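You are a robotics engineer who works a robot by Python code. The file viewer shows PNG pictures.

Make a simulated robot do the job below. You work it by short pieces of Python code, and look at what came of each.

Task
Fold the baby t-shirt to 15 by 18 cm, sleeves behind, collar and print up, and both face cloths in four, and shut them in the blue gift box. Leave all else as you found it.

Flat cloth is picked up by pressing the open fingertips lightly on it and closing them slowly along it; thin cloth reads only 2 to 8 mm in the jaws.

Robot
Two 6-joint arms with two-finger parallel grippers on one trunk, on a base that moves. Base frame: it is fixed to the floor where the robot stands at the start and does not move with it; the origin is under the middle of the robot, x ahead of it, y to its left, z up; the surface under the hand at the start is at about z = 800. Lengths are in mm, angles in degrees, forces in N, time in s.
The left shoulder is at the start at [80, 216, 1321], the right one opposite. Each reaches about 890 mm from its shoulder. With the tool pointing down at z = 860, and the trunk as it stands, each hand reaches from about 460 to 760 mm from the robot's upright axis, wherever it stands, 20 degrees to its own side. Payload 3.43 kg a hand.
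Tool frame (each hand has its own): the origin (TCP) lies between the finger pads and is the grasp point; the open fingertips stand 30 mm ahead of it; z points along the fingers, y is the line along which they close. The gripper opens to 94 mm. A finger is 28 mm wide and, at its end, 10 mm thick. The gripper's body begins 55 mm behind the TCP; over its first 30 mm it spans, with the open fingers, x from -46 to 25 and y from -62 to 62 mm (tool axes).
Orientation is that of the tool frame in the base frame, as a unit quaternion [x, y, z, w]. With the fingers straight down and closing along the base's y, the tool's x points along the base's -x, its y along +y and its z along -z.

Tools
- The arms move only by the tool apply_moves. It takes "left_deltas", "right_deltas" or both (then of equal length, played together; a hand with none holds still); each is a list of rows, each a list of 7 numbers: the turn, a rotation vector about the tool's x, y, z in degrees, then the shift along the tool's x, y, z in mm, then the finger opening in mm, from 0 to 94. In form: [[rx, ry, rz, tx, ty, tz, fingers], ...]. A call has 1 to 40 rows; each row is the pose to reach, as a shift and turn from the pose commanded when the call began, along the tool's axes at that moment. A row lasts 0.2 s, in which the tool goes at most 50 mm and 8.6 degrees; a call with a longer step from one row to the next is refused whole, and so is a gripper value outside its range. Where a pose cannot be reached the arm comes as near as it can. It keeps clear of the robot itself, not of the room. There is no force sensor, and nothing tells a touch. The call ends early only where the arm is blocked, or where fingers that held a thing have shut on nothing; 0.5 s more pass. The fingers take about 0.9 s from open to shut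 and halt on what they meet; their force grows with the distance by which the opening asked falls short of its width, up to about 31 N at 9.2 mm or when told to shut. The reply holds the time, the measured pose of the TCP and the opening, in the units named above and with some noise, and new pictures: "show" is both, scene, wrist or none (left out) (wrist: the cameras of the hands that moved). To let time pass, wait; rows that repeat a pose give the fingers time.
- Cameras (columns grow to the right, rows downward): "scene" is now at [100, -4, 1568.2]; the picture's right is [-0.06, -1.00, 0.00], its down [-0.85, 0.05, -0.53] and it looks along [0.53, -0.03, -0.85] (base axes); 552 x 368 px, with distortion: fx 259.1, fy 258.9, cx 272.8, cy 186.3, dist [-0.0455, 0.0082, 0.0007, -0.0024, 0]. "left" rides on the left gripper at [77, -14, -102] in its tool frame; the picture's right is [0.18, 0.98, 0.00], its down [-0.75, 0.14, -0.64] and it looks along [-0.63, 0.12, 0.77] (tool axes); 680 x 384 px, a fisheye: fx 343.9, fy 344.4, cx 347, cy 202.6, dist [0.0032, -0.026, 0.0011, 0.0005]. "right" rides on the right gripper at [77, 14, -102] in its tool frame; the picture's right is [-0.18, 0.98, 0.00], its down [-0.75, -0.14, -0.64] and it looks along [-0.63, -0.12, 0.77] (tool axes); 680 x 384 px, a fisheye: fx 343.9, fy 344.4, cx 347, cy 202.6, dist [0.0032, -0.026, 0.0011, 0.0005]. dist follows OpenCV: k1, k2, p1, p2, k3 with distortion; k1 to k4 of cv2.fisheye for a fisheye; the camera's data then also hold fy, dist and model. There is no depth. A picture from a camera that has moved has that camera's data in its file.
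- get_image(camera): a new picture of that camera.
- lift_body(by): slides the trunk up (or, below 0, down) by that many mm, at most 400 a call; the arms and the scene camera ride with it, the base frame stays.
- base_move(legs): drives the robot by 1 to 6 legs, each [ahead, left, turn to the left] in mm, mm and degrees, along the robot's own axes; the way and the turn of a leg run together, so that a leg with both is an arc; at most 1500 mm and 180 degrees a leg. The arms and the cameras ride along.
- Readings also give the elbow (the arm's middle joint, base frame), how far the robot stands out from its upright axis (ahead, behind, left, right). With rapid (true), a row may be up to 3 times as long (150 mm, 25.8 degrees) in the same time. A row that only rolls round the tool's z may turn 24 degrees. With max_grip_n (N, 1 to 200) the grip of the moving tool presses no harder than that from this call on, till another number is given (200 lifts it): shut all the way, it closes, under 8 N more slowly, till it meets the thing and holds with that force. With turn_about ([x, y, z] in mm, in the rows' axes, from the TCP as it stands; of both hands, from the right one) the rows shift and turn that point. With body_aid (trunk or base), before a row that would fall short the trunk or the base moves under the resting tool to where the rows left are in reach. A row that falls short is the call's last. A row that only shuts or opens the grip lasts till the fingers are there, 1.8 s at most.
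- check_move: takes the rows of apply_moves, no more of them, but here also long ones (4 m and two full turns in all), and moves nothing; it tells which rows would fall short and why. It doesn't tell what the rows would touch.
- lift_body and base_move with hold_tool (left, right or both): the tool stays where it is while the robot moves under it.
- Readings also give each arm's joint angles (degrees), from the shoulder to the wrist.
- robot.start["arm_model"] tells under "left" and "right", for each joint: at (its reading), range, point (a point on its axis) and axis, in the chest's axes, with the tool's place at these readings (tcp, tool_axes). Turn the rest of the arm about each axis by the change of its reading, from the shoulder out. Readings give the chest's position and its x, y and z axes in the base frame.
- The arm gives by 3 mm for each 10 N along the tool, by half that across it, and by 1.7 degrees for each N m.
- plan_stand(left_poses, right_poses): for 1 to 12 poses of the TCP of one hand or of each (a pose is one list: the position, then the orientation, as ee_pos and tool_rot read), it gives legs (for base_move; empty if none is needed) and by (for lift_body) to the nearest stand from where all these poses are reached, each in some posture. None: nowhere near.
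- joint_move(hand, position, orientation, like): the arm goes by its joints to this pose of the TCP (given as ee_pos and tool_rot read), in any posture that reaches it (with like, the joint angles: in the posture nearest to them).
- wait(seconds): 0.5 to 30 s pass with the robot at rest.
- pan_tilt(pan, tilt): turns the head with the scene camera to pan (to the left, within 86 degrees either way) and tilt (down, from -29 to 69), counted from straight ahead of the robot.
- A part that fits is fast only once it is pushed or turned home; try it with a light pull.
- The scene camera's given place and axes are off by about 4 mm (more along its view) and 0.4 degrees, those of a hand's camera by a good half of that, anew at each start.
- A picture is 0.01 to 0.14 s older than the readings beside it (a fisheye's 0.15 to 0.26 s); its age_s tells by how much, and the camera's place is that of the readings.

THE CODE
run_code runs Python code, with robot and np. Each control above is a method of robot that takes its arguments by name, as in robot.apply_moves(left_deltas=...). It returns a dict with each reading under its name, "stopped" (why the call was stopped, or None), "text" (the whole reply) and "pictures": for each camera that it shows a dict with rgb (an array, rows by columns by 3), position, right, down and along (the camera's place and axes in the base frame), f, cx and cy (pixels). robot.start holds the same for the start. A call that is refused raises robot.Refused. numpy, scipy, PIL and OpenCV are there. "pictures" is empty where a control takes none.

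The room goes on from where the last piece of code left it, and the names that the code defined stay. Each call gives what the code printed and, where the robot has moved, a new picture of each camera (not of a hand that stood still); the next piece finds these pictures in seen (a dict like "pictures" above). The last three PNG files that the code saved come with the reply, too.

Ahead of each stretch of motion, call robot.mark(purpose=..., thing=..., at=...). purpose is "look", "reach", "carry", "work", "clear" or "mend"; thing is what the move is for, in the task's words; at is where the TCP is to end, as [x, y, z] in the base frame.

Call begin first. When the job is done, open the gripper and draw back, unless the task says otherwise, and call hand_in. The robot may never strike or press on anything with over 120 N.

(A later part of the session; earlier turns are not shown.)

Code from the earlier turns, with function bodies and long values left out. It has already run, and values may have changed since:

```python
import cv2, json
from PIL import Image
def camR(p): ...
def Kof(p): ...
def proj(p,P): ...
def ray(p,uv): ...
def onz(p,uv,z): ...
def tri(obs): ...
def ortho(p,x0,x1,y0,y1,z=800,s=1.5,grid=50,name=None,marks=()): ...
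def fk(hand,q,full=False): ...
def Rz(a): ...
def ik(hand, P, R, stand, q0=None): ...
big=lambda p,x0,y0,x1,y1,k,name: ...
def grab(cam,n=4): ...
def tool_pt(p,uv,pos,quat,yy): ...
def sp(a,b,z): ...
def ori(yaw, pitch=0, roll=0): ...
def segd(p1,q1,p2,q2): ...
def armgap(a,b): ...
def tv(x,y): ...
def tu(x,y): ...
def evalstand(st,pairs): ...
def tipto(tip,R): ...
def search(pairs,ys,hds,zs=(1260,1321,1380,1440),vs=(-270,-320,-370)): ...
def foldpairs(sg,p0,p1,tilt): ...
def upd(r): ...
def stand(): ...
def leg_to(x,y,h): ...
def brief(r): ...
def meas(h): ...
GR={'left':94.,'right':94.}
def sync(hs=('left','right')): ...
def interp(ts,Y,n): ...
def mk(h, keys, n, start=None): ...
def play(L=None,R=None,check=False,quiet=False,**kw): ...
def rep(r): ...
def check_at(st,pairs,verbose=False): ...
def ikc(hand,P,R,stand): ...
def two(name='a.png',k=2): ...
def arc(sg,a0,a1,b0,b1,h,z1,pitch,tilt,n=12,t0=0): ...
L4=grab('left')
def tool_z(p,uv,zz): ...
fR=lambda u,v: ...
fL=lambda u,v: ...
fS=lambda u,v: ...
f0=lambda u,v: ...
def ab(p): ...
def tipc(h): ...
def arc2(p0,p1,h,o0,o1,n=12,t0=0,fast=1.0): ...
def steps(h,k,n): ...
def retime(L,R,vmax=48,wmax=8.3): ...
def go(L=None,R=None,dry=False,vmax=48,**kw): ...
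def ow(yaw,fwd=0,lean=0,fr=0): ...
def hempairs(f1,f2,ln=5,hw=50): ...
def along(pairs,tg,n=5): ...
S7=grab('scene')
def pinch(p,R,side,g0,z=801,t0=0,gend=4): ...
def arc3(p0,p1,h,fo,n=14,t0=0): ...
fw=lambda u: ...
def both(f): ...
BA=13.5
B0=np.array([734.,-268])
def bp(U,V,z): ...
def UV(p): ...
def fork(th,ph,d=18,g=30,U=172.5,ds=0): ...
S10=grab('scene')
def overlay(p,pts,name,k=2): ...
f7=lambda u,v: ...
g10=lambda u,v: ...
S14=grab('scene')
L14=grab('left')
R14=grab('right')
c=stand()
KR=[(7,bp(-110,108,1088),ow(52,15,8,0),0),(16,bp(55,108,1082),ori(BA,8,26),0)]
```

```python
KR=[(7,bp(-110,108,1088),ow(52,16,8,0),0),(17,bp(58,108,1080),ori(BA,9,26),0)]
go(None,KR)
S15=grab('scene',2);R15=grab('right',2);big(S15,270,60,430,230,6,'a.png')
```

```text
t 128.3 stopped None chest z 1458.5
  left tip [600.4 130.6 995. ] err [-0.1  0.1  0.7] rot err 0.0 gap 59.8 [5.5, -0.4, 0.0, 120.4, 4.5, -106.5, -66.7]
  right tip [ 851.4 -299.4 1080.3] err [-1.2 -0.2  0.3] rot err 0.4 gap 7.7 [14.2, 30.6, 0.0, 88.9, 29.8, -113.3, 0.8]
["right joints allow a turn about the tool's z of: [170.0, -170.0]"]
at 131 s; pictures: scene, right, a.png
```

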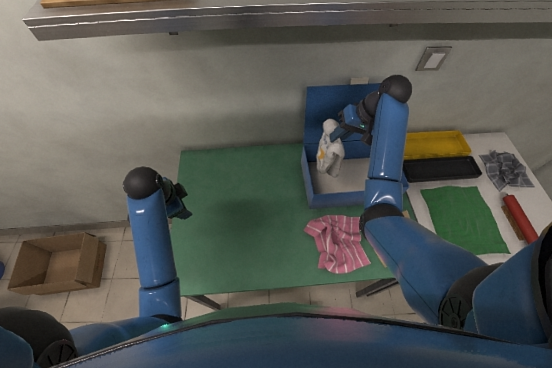

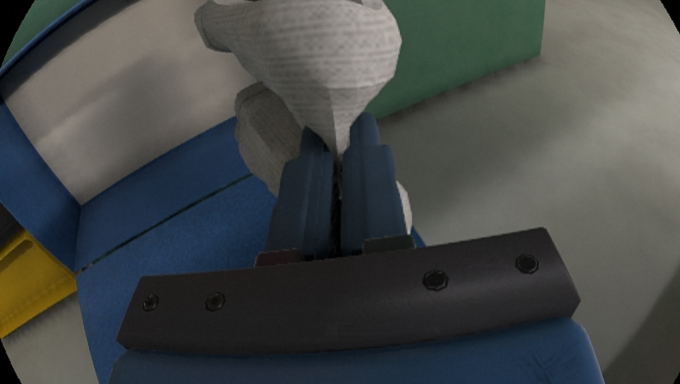

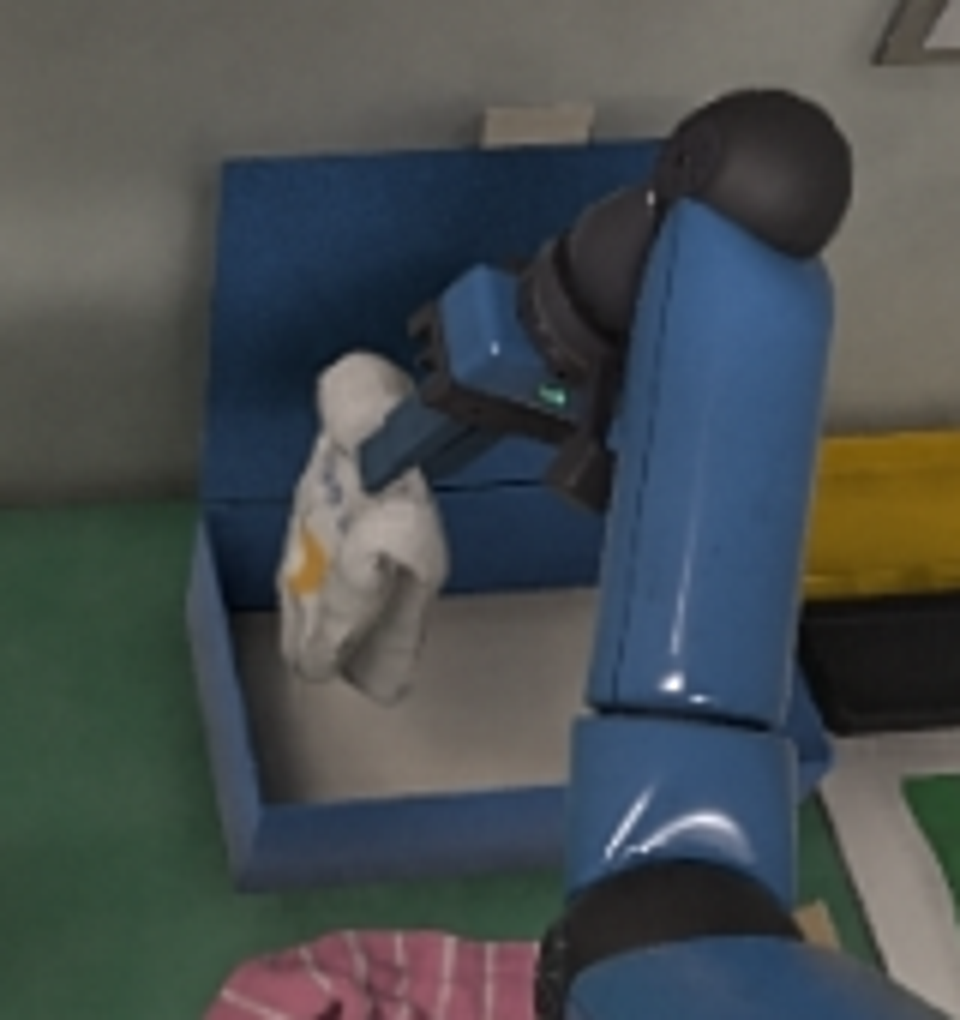

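```python
upd(robot.lift_body(by=-112));sync();print(stand(),UV(tipc('right')))
KR=[(3,bp(38,108,958),ori(BA,3,32),0),(6,bp(62,108,940),ori(BA,0,33),0),(9,bp(105,108,915),ori(BA,0,33),0),(12,bp(150,108,872),ori(BA,0,32),0),(16,bp(182,108,832),ori(BA,2,30),0)]
go(None,KR,dry=True);
```

```text
(199.6, -200.6, 12.9, 1346.3) [ 57.2 106.4 968.9]
right max step 22.3 4.0 margins [1, 1, 0, 0, 0, 1, 1, 2, 4, 6, 8, 11, 12, 9, 7, 7]
gap [327, 327, 327, 327, 327, 327, 327, 327, 327, 327, 327, 327, 327, 327, 327, 327]
every row is in reach
at 137 s; pictures: scene, right, left
```

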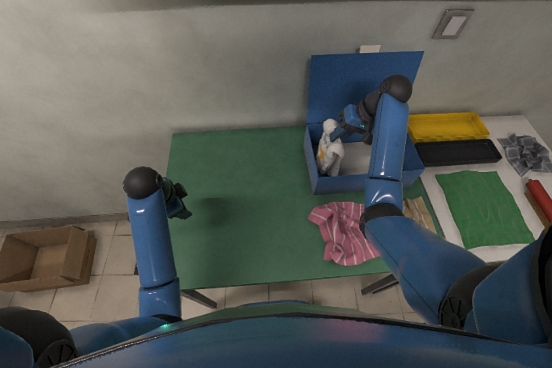

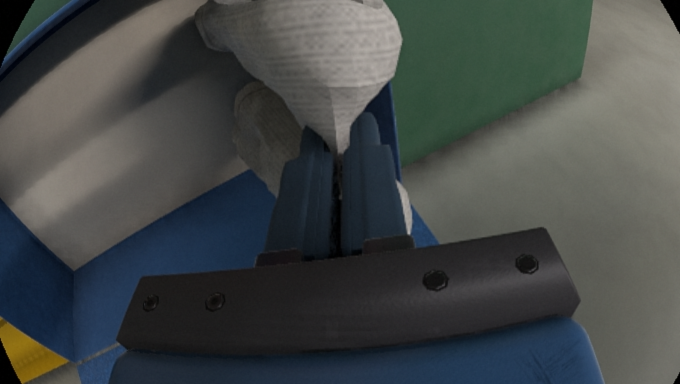

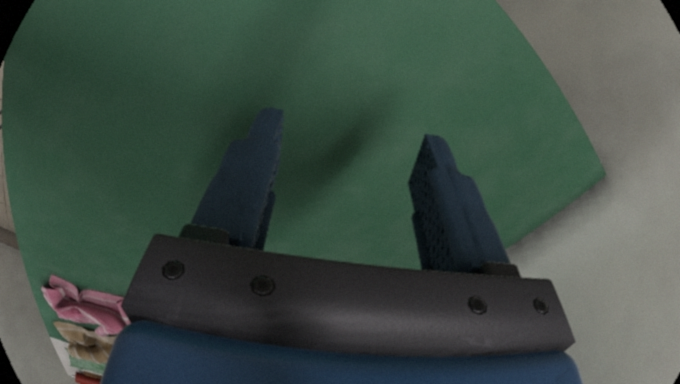

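```python
go(None,KR)
S16=grab('scene',3);R16=grab('right',2);big(S16,290,100,430,210,8,'a.png')
```

```text
t 145.4 stopped None chest z 1346.3
  left tip [600.2 130.7 883. ] err [ 0.2  0.  -0.3] rot err 0.2 gap 59.8 [5.5, -0.4, 0.0, 120.5, 4.5, -106.6, -66.6]
  right tip [ 880.4 -420.   830.8] err [-1.1 -0.2 -1.2] rot err 0.4 gap 7.7 [26.8, 45.1, 0.0, 36.5, 27.6, -94.3, -27.9]
["right joints allow a turn about the tool's z of: [200.0, -140.0]"]
at 146 s; pictures: scene, right, a.png
```

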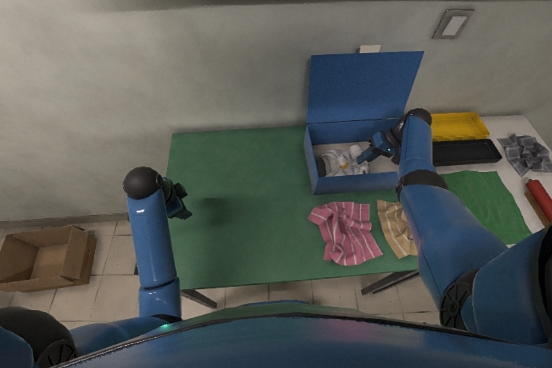

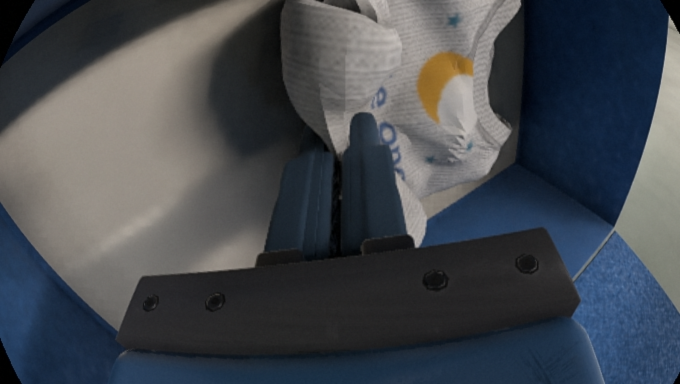

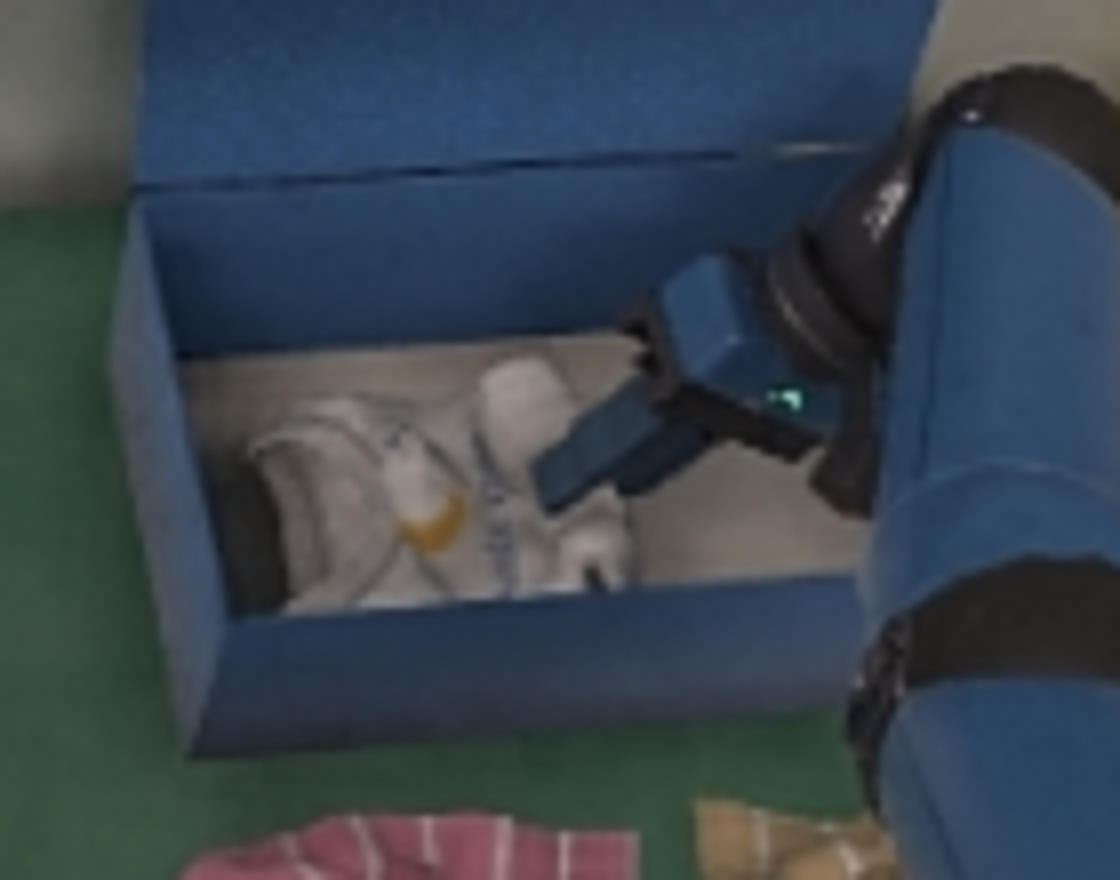

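```python
def orthoF(p,org,angd,a0,a1,r0,r1,z,s=3,grid=20,name=None):
    # rows: a (ahead, up in picture), columns: r (to the right)
    ev=np.array([np.cos(np.radians(angd)),np.sin(np.radians(angd))]);eu=np.array([ev[1],-ev[0]])
    H=int((a1-a0)*s);W=int((r1-r0)*s)
    A,Rr=np.meshgrid(a1-(np.arange(H)+.5)/s,r0+(np.arange(W)+.5)/s,indexing='ij')
    XY=org+A.ravel()[:,None]*ev+Rr.ravel()[:,None]*eu
    uv=proj(p,np.c_[XY,np.full(len(XY),z)]).astype(np.float32)
    o=cv2.remap(p['rgb'],uv[:,0].reshape(H,W),uv[:,1].reshape(H,W),cv2.INTER_CUBIC)
    ov=o.copy();As=range(int(np.ceil(a0/grid))*grid,int(a1)+1,grid);Rs=range(int(np.ceil(r0/grid))*grid,int(r1)+1,grid)
    for a in As: cv2.line(ov,(0,int((a1-a)*s)),(W,int((a1-a)*s)),(255,255,0),1)
    for r in Rs: cv2.line(ov,(int((r-r0)*s),0),(int((r-r0)*s),H),(255,255,0),1)
    o=cv2.addWeighted(ov,.25,o,.75,0)
    for a in As: cv2.putText(o,str(a),(2,int((a1-a)*s)-2),0,.4,(255,255,0),1,cv2.LINE_AA)
    for r in Rs: cv2.putText(o,str(r),(int((r-r0)*s)+2,12),0,.4,(255,255,0),1,cv2.LINE_AA)
    if name: Image.fromarray(o).save(name)
    return o
def oB(p,z,name,s=3.5,U=(-10,360),V=(-10,230)): return orthoF(p,B0,BA,V[0],V[1],U[0],U[1],z,s,20,name)
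oB(S16,815,'a.png');oB(R16,815,'b.png');big(R16,260,0,560,260,4,'c.png')
```

```text
at 146 s; pictures: a.png, b.png, c.png
```

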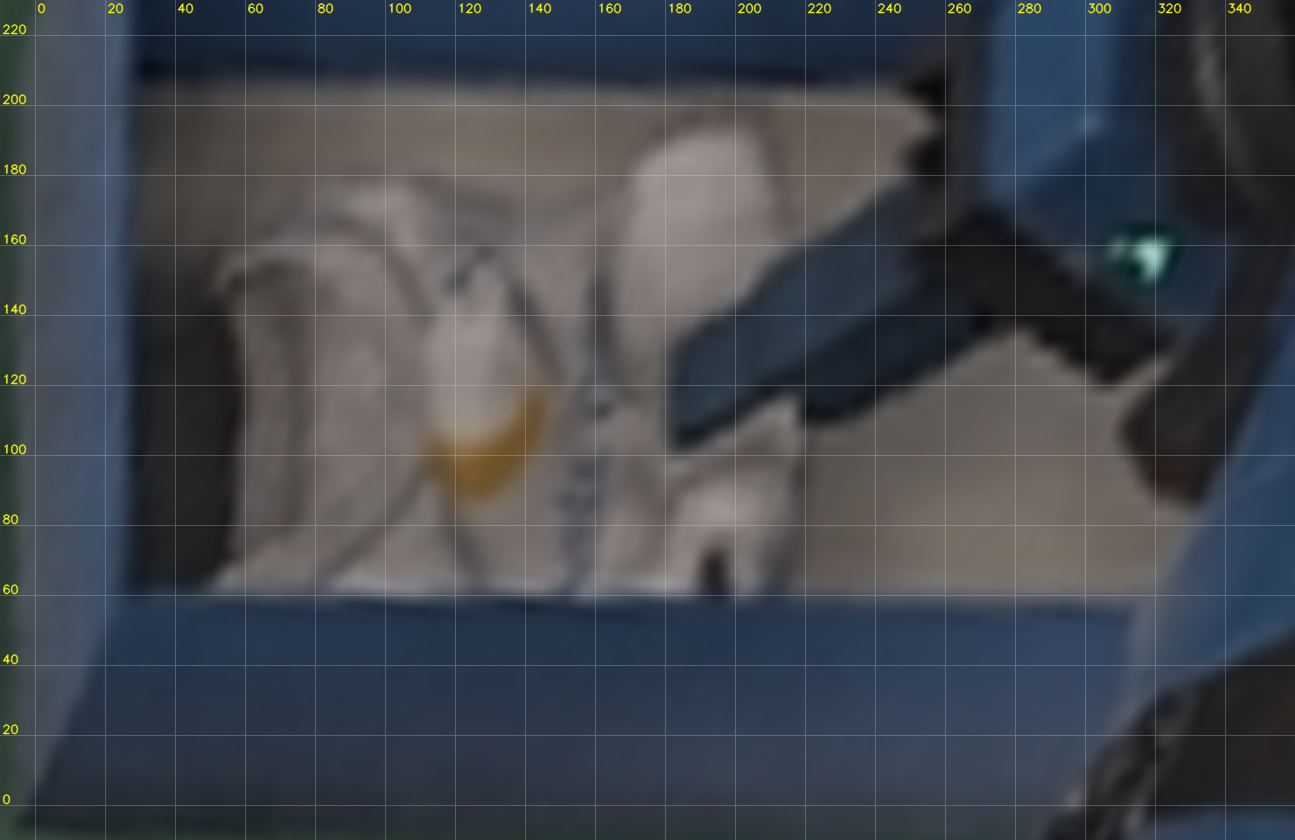

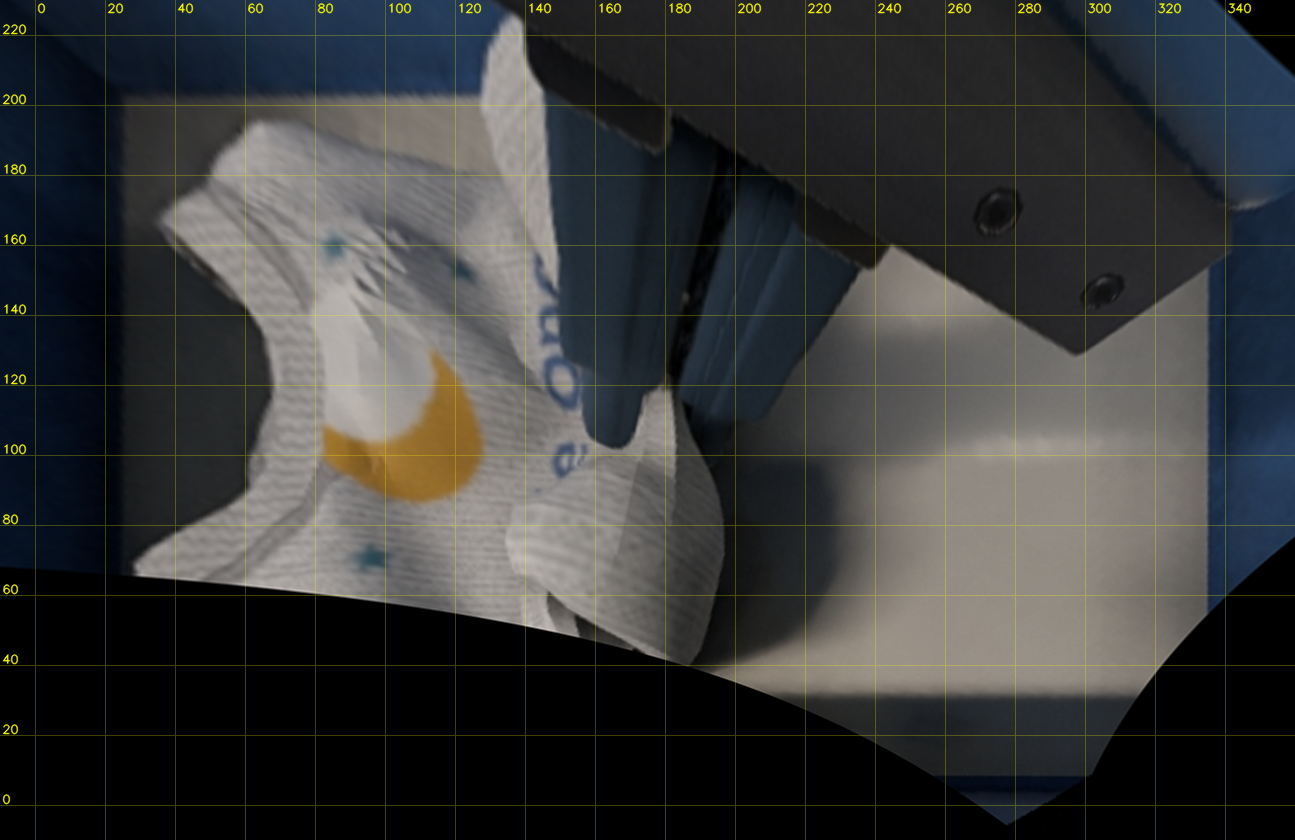

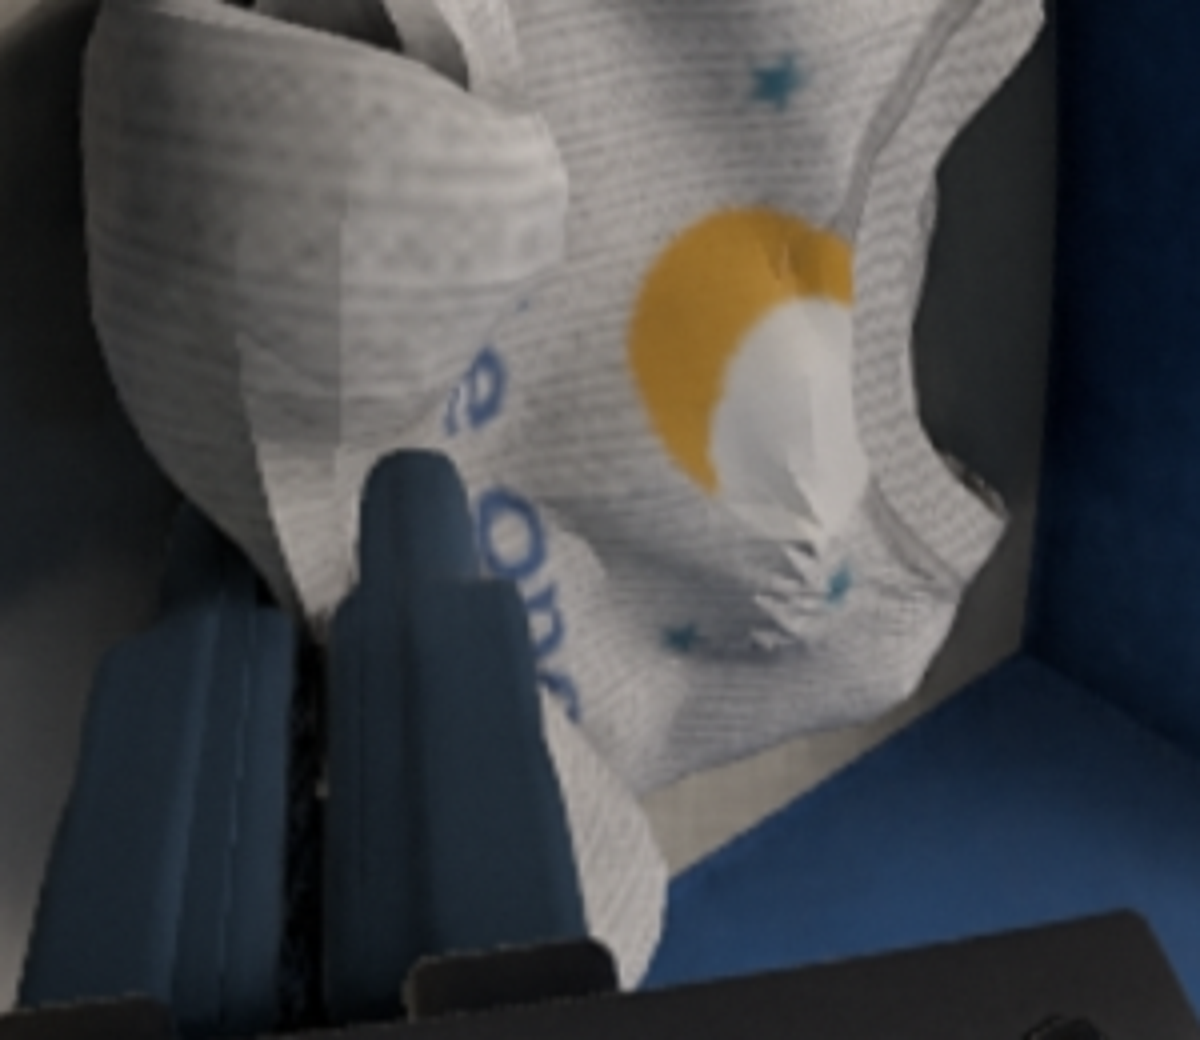

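```python
robot.mark(purpose='clear',thing='baby t-shirt',at=bp(200,125,1000).round().tolist())
KR=[(2,bp(190,108,836),ori(BA,2,24),30),(4,bp(204,108,836),ori(BA,2,14),44),(8,bp(246,108,832),ori(BA,2,2),44),(11,bp(252,110,875),ori(BA,6,0),44),(17,bp(205,135,975),ori(BA,19,0),70)]
go(None,KR,dry=True);go(None,KR)
S17=grab('scene',3);R17=grab('right',3);oB(S17,820,'a.png');oB(R17,820,'b.png')
```

```text
right max step 24.8 5.0 margins [9, 13, 17, 19, 19, 20, 22, 22, 21, 19, 17, 15, 14, 12, 11, 11, 11]
gap [327, 327, 327, 327, 327, 327, 327, 327, 327, 327, 327, 327, 327, 327, 327, 327, 327]
every row is in reach
t 149.4 stopped None chest z 1346.3
  left tip [600.4 130.6 883. ] err [ 0.4 -0.1 -0.3] rot err 0.2 gap 59.8 [5.5, -0.4, 0.0, 120.5, 4.5, -106.6, -66.6]
  right tip [ 913.8 -436.3  974. ] err [ 0.7 -0.5 -1. ] rot err 0.4 gap 70.6 [19.6, 32.8, 0.0, 88.9, 6.7, -103.9, -17.3]
["right joints allow a turn about the tool's z of: [190.0, -150.0]"]
at 149 s; pictures: scene, right, a.png, b.png
```

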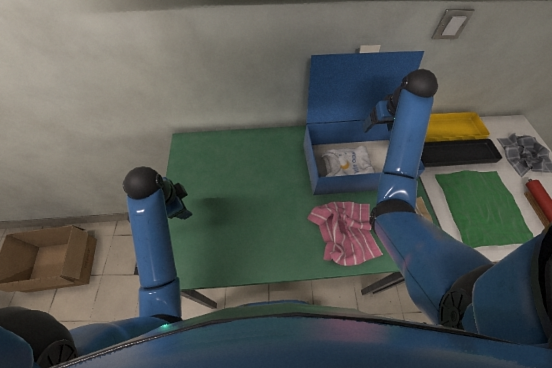

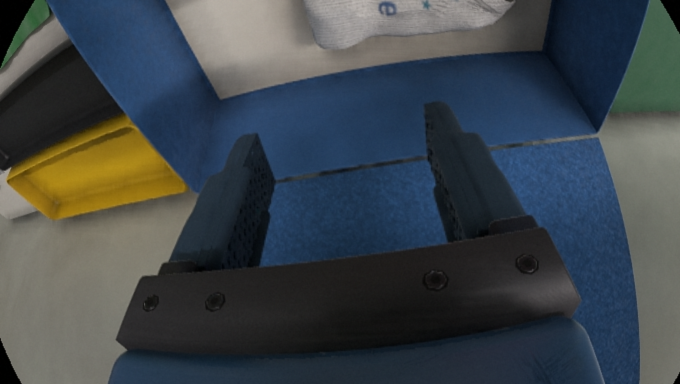

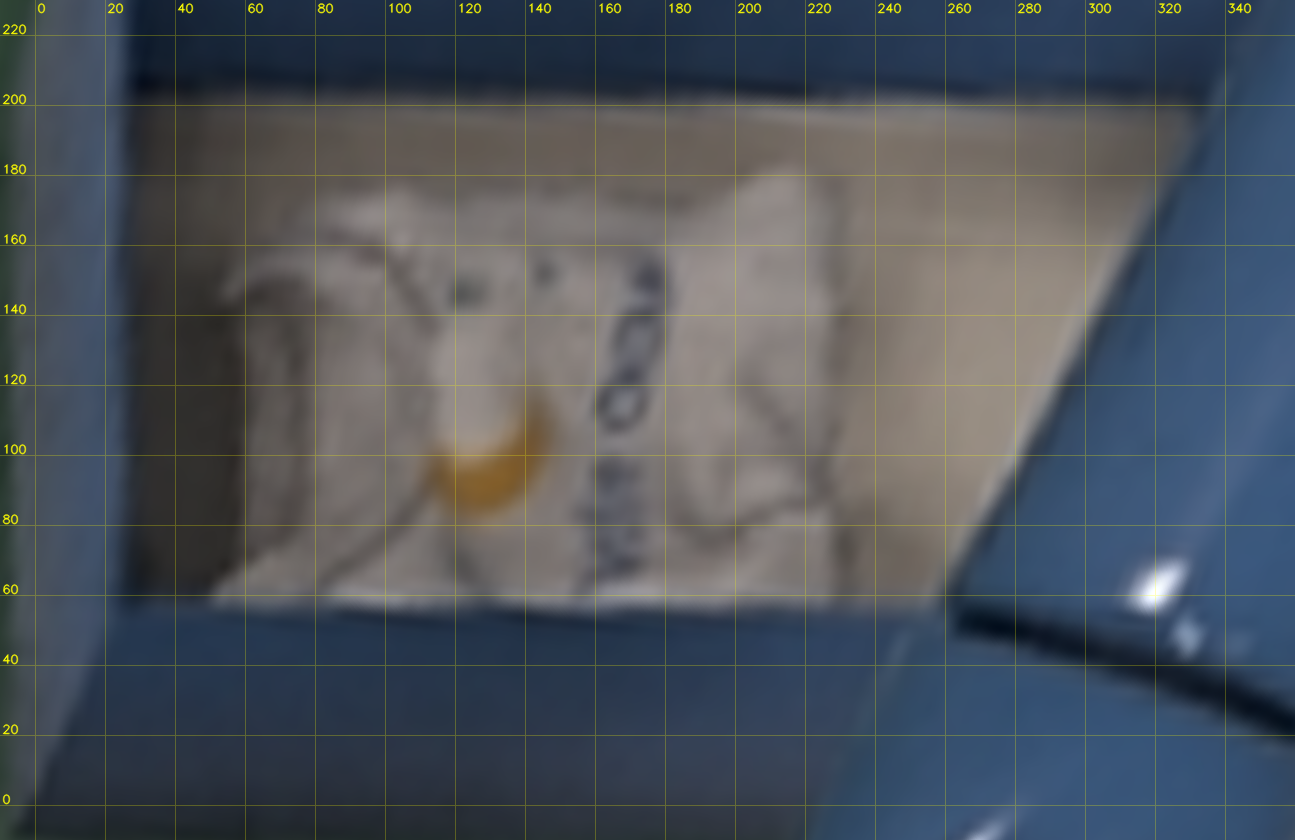

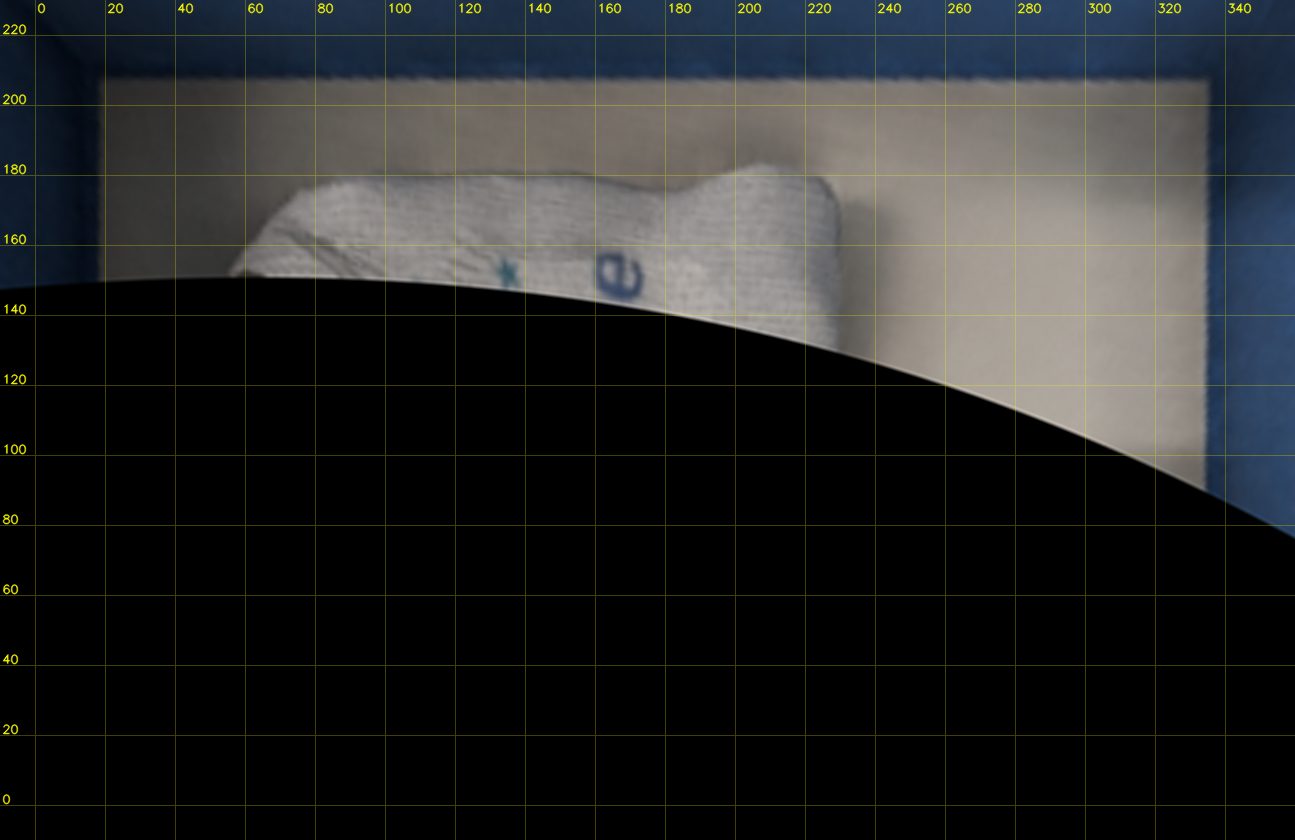

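```python
robot.mark(purpose='work',thing='baby t-shirt',at=bp(128,105,852).round().tolist())
go(None,[(6,bp(160,75,935),ori(BA,7,0),84)])
R18=grab('right',3);S18=grab('scene',3);oB(R18,820,'a.png');big(R18,120,0,600,240,3,'b.png');big(S18,300,130,400,195,12,'c.png')
```

```text
t 151.0 stopped None chest z 1346.3
  left tip [600.3 130.7 883. ] err [ 0.3  0.  -0.3] rot err 0.2 gap 59.8 [5.5, -0.4, 0.0, 120.5, 4.5, -106.6, -66.6]
  right tip [ 844.6 -405.9  934.5] err [ 0.3  0.2 -0.5] rot err 0.6 gap 84.5 [15.2, 27.2, 0.0, 92.9, 2.4, -113.7, -14.4]
["right joints allow a turn about the tool's z of: [180.0, -150.0]"]
at 151 s; pictures: scene, right, a.png, b.png, c.png
```

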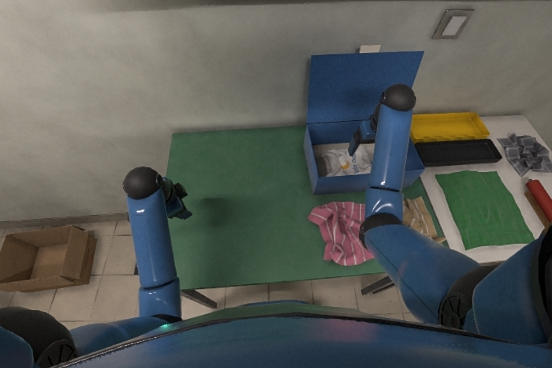

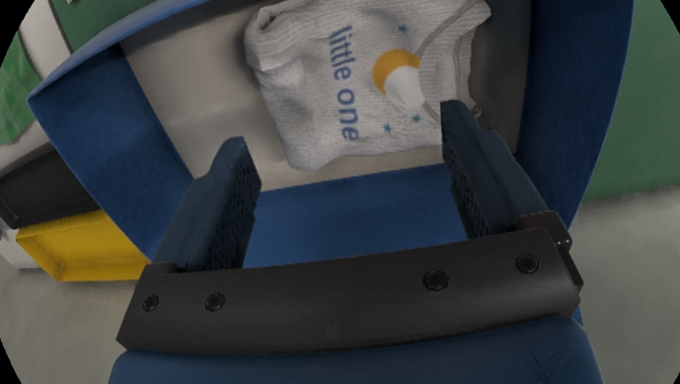

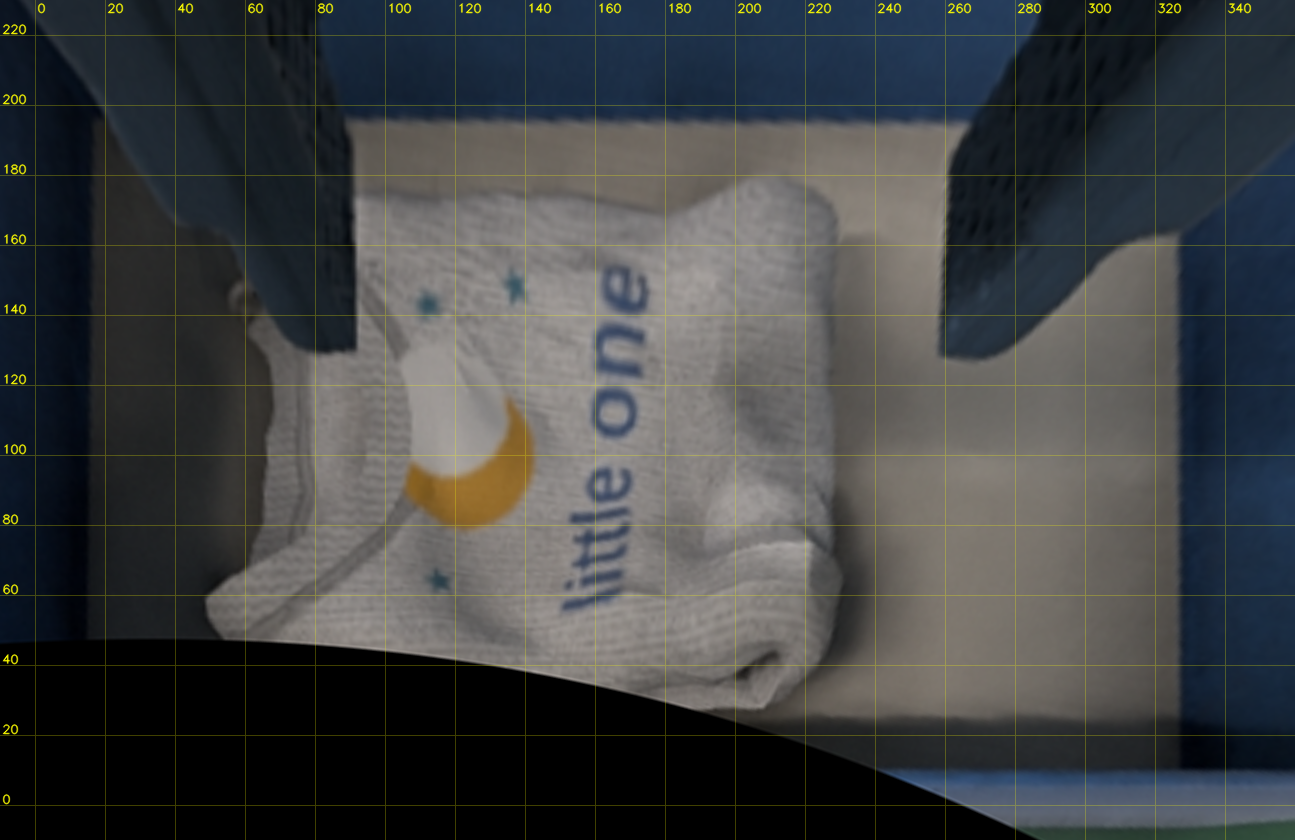

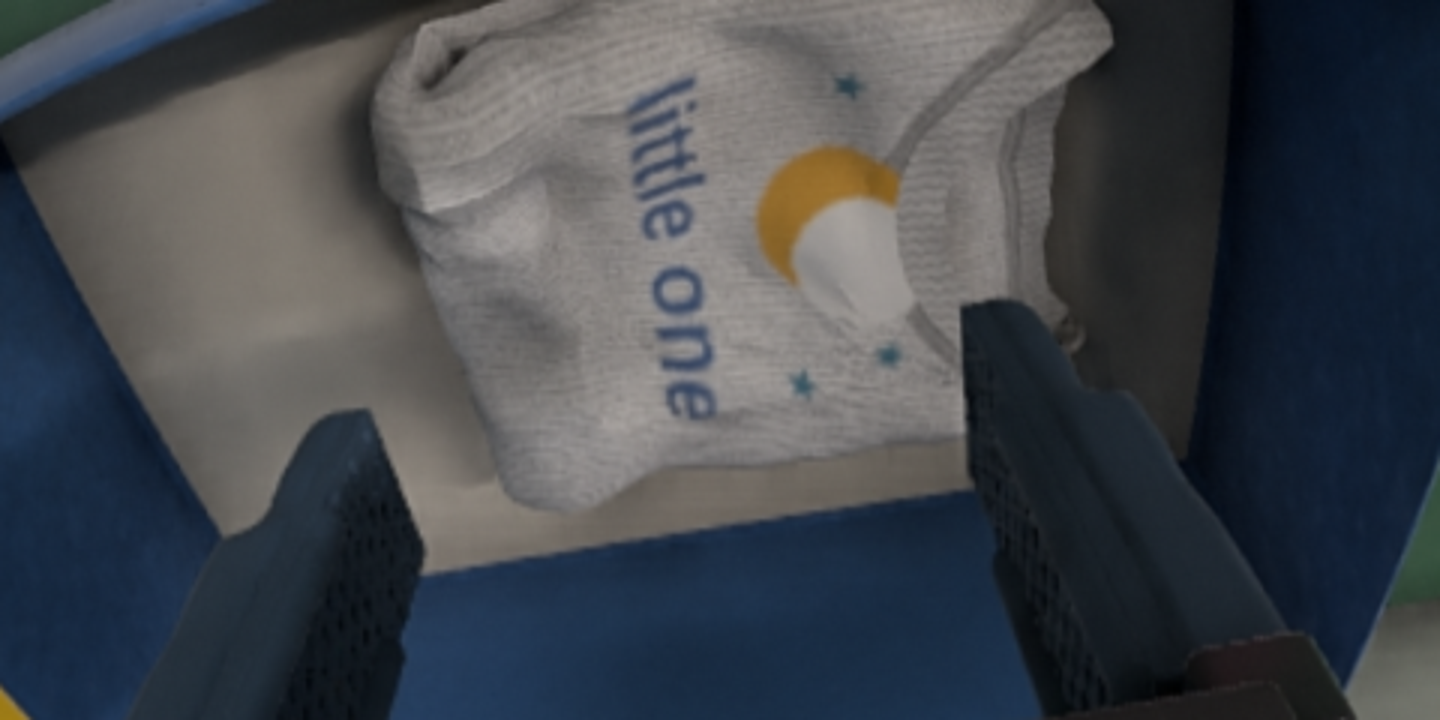

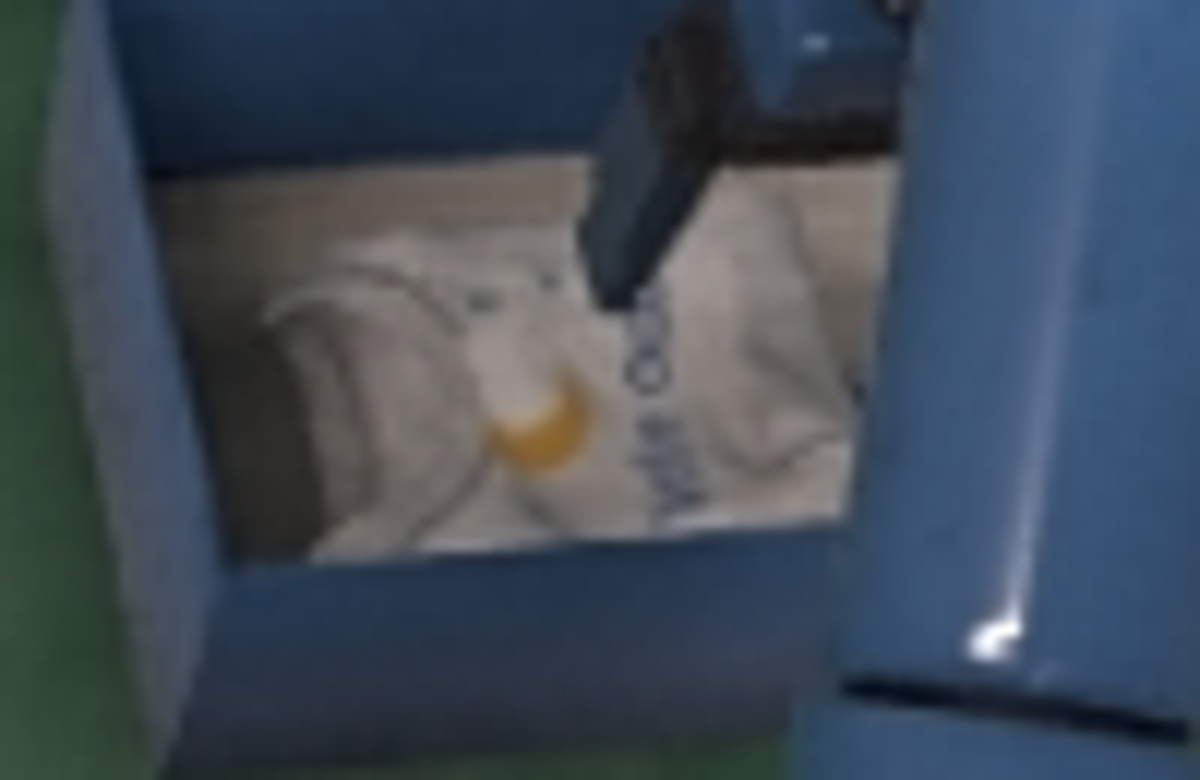

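```python
hR=lambda u,v:(R18,(120+u/3-.5,v/3-.5));hS=lambda u,v:(S18,(300+u/12-.5,130+v/12-.5))
for k,o in {'o':[hR(680,292),hS(648,368)],'moon':[hR(800,200),hS(545,450)],'star':[hR(802,384),hS(553,278)],'neck':[hR(1110,35),hS(315,560)]}.items(): print(k,UV(tri(o)[0]),tri(o)[1])
RB=ori(BA,0,0)
go(None,[(5,bp(162,76,850),RB,76),(9,bp(162,76,819),RB,76),(14,bp(129,78,819),RB,76),(17,bp(129,78,860),ori(BA,1),76),(22,bp(135,50,940),ori(BA,10),70)])
R19=grab('right',3);S19=grab('scene',3);oB(R19,820,'a.png');big(S19,300,130,400,195,12,'c.png')
```

```text
o [163.8 108.4 829.8] [array([0.8, 1.6]), array([0.1, 0.3])]
moon [130.8  93.5 815.6] [array([-0.4, -0.6]), array([-0.1, -0.1])]
star [138.  135.6 840.8] [array([0.6, 2.6]), array([0.1, 0.6])]
neck [ 50.9  55.7 823.8] [array([0.3, 0.6]), array([0.1, 0.1])]
t 156.1 stopped None chest z 1346.3
  left tip [600.3 130.7 883. ] err [ 0.3  0.  -0.3] rot err 0.2 gap 59.8 [5.5, -0.4, 0.0, 120.5, 4.5, -106.6, -66.6]
  right tip [ 813.8 -387.8  939.7] err [-0.4 -0.2 -0.3] rot err 0.4 gap 69.4 [13.3, 21.3, 0.0, 103.2, 2.6, -115.1, -12.6]
["right joints allow a turn about the tool's z of: [180.0, -160.0]"]
at 156 s; pictures: scene, right, a.png, c.png
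```

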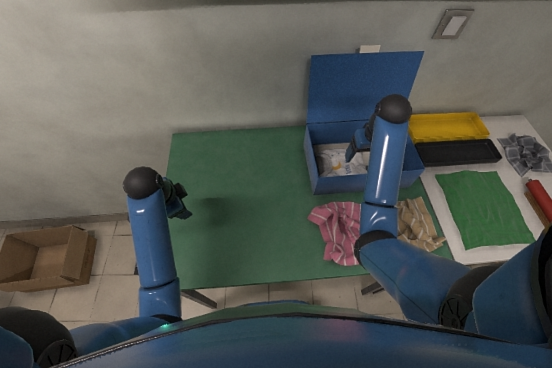

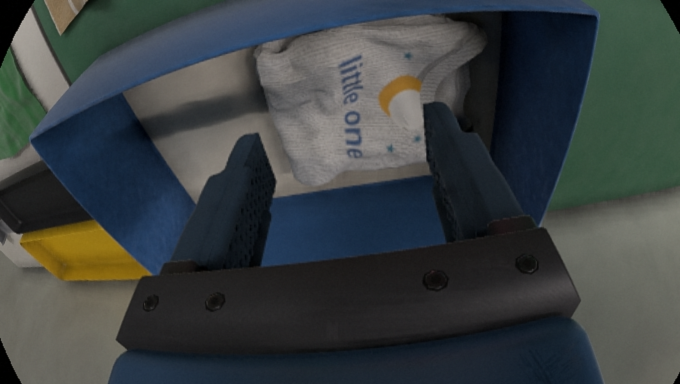

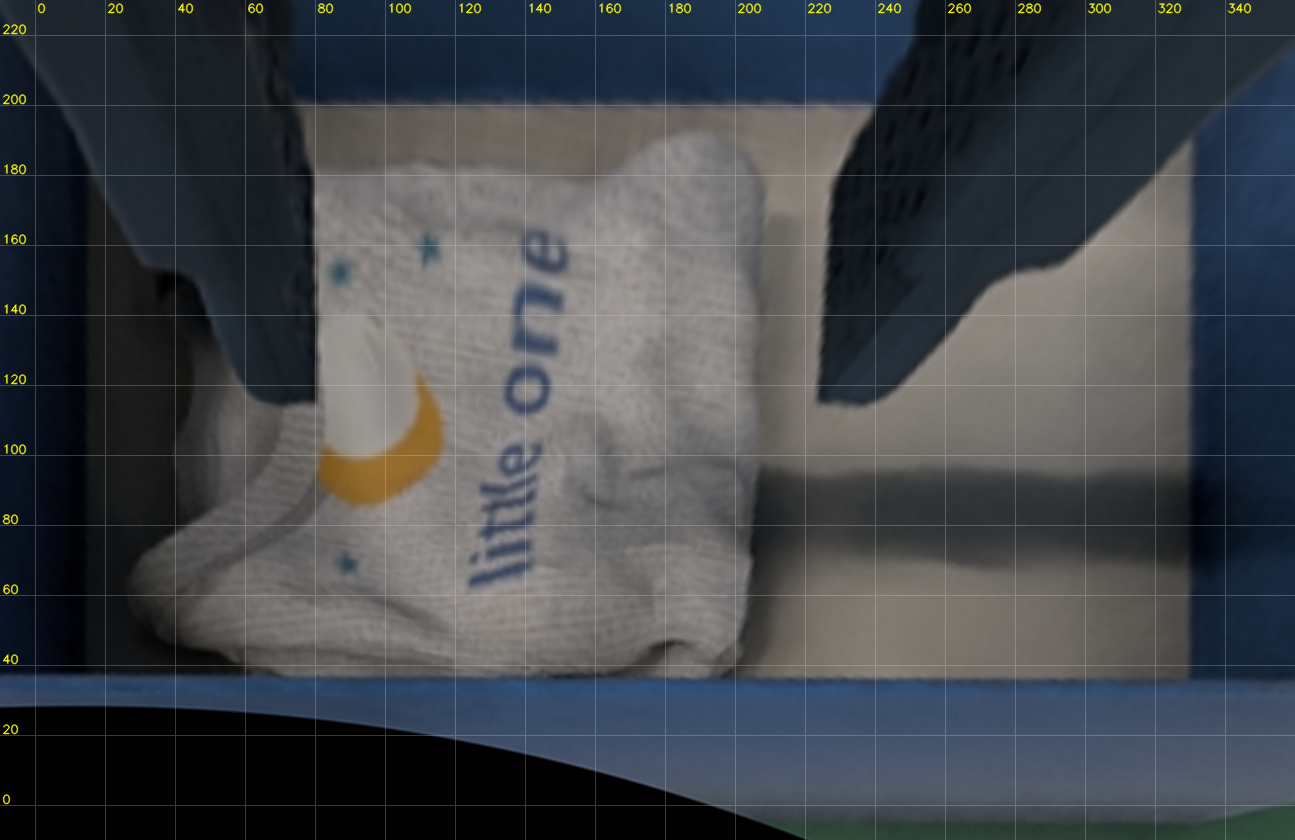

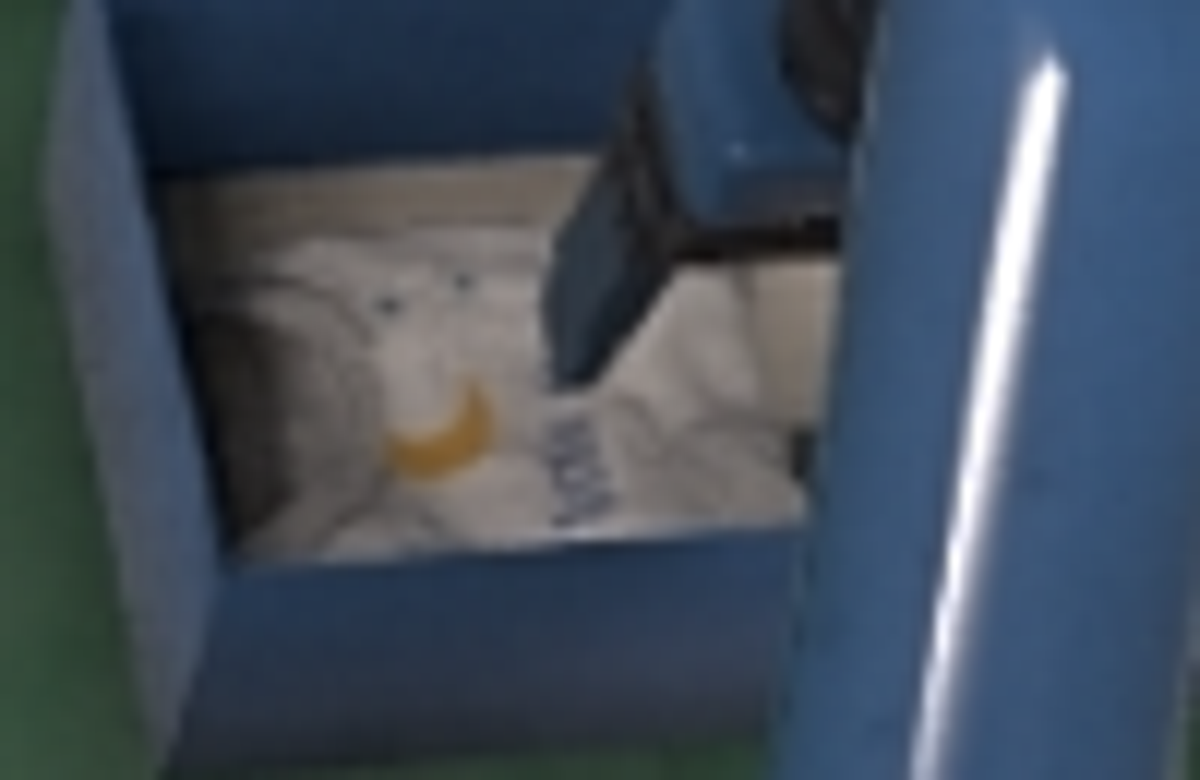

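```python
p=dict(R19);p['rgb']=np.clip((R19['rgb']/255.)**.7*290,0,255).astype(np.uint8)
big(p,240,0,540,200,5,'a.png')
p=dict(S19);p['rgb']=np.clip((S19['rgb']/255.)**.7*290,0,255).astype(np.uint8)
big(p,305,135,375,180,16,'b.png')
```

```text
at 156 s; pictures: a.png, b.png
```

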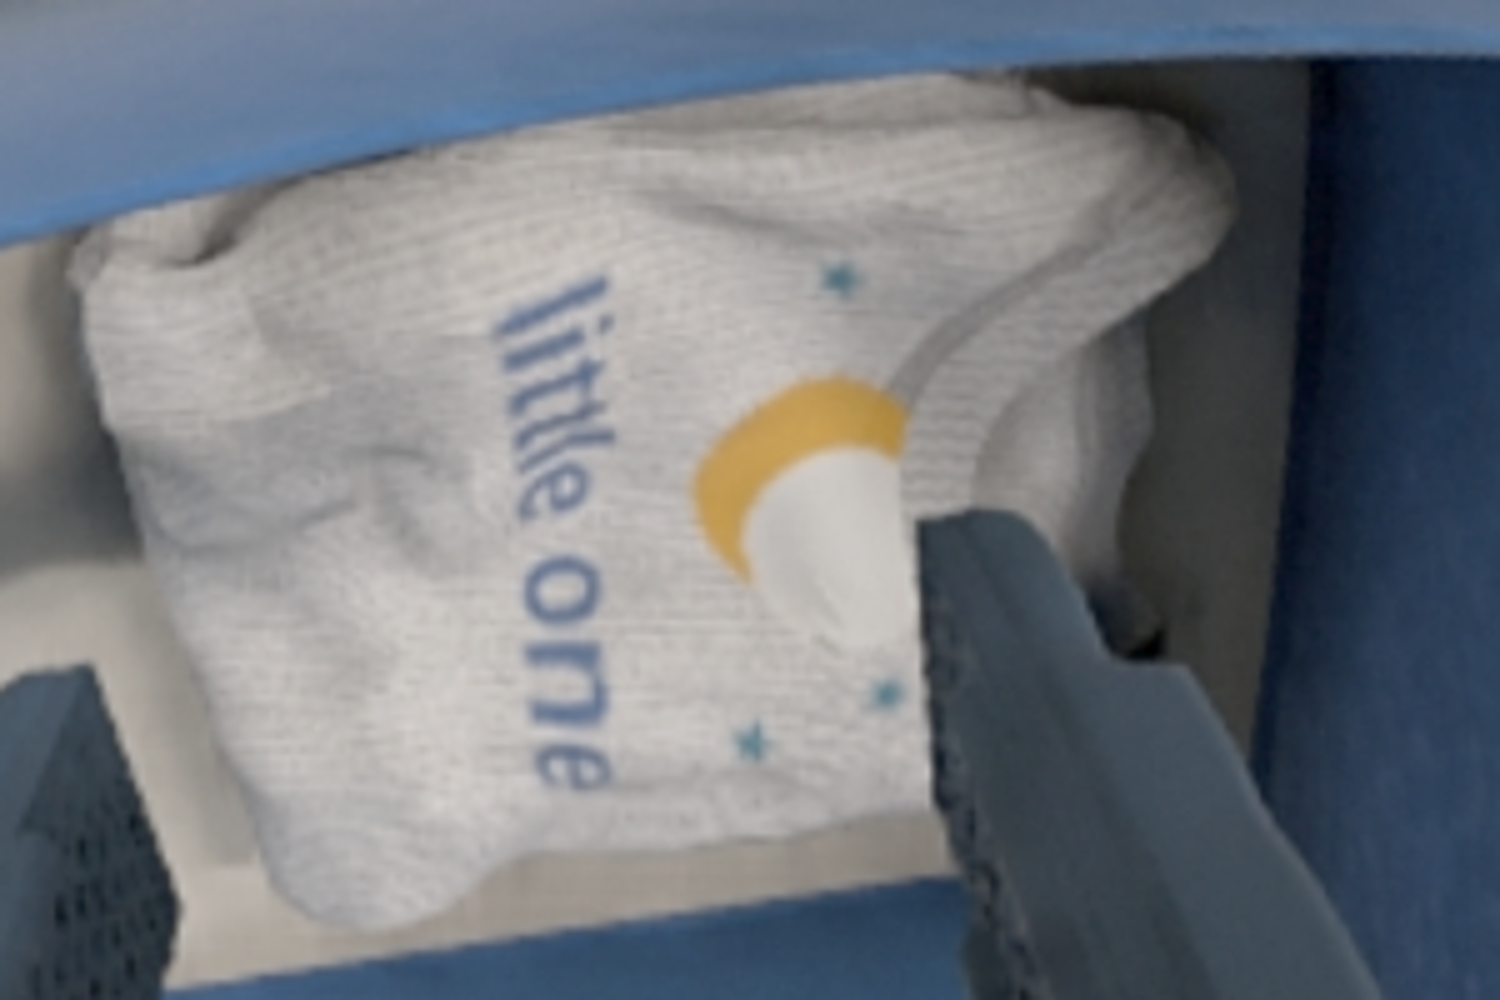

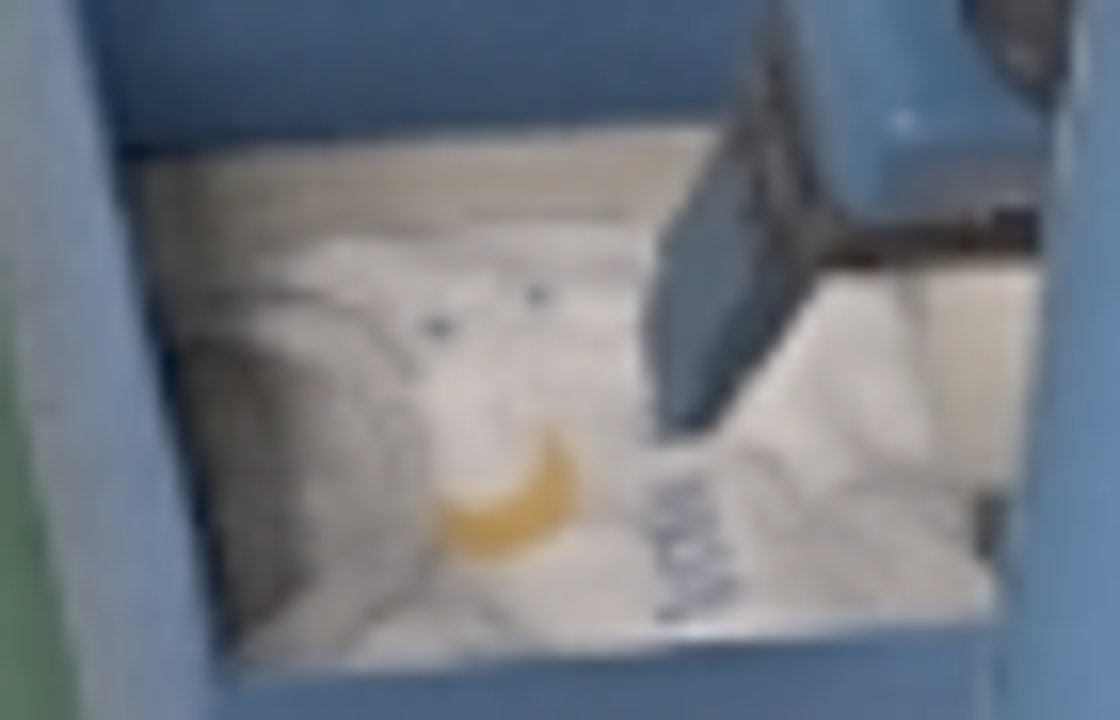

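```python
ortho(S10,470,800,-720,-220,z=803,s=3,grid=20,name='a.png')
ortho(S7,470,800,-720,-220,z=803,s=3,grid=20,name='b.png')
ortho(L4,470,800,-720,-220,z=803,s=3,grid=20,name='c.png')
```

```text
at 156 s; pictures: a.png, b.png, c.png
```

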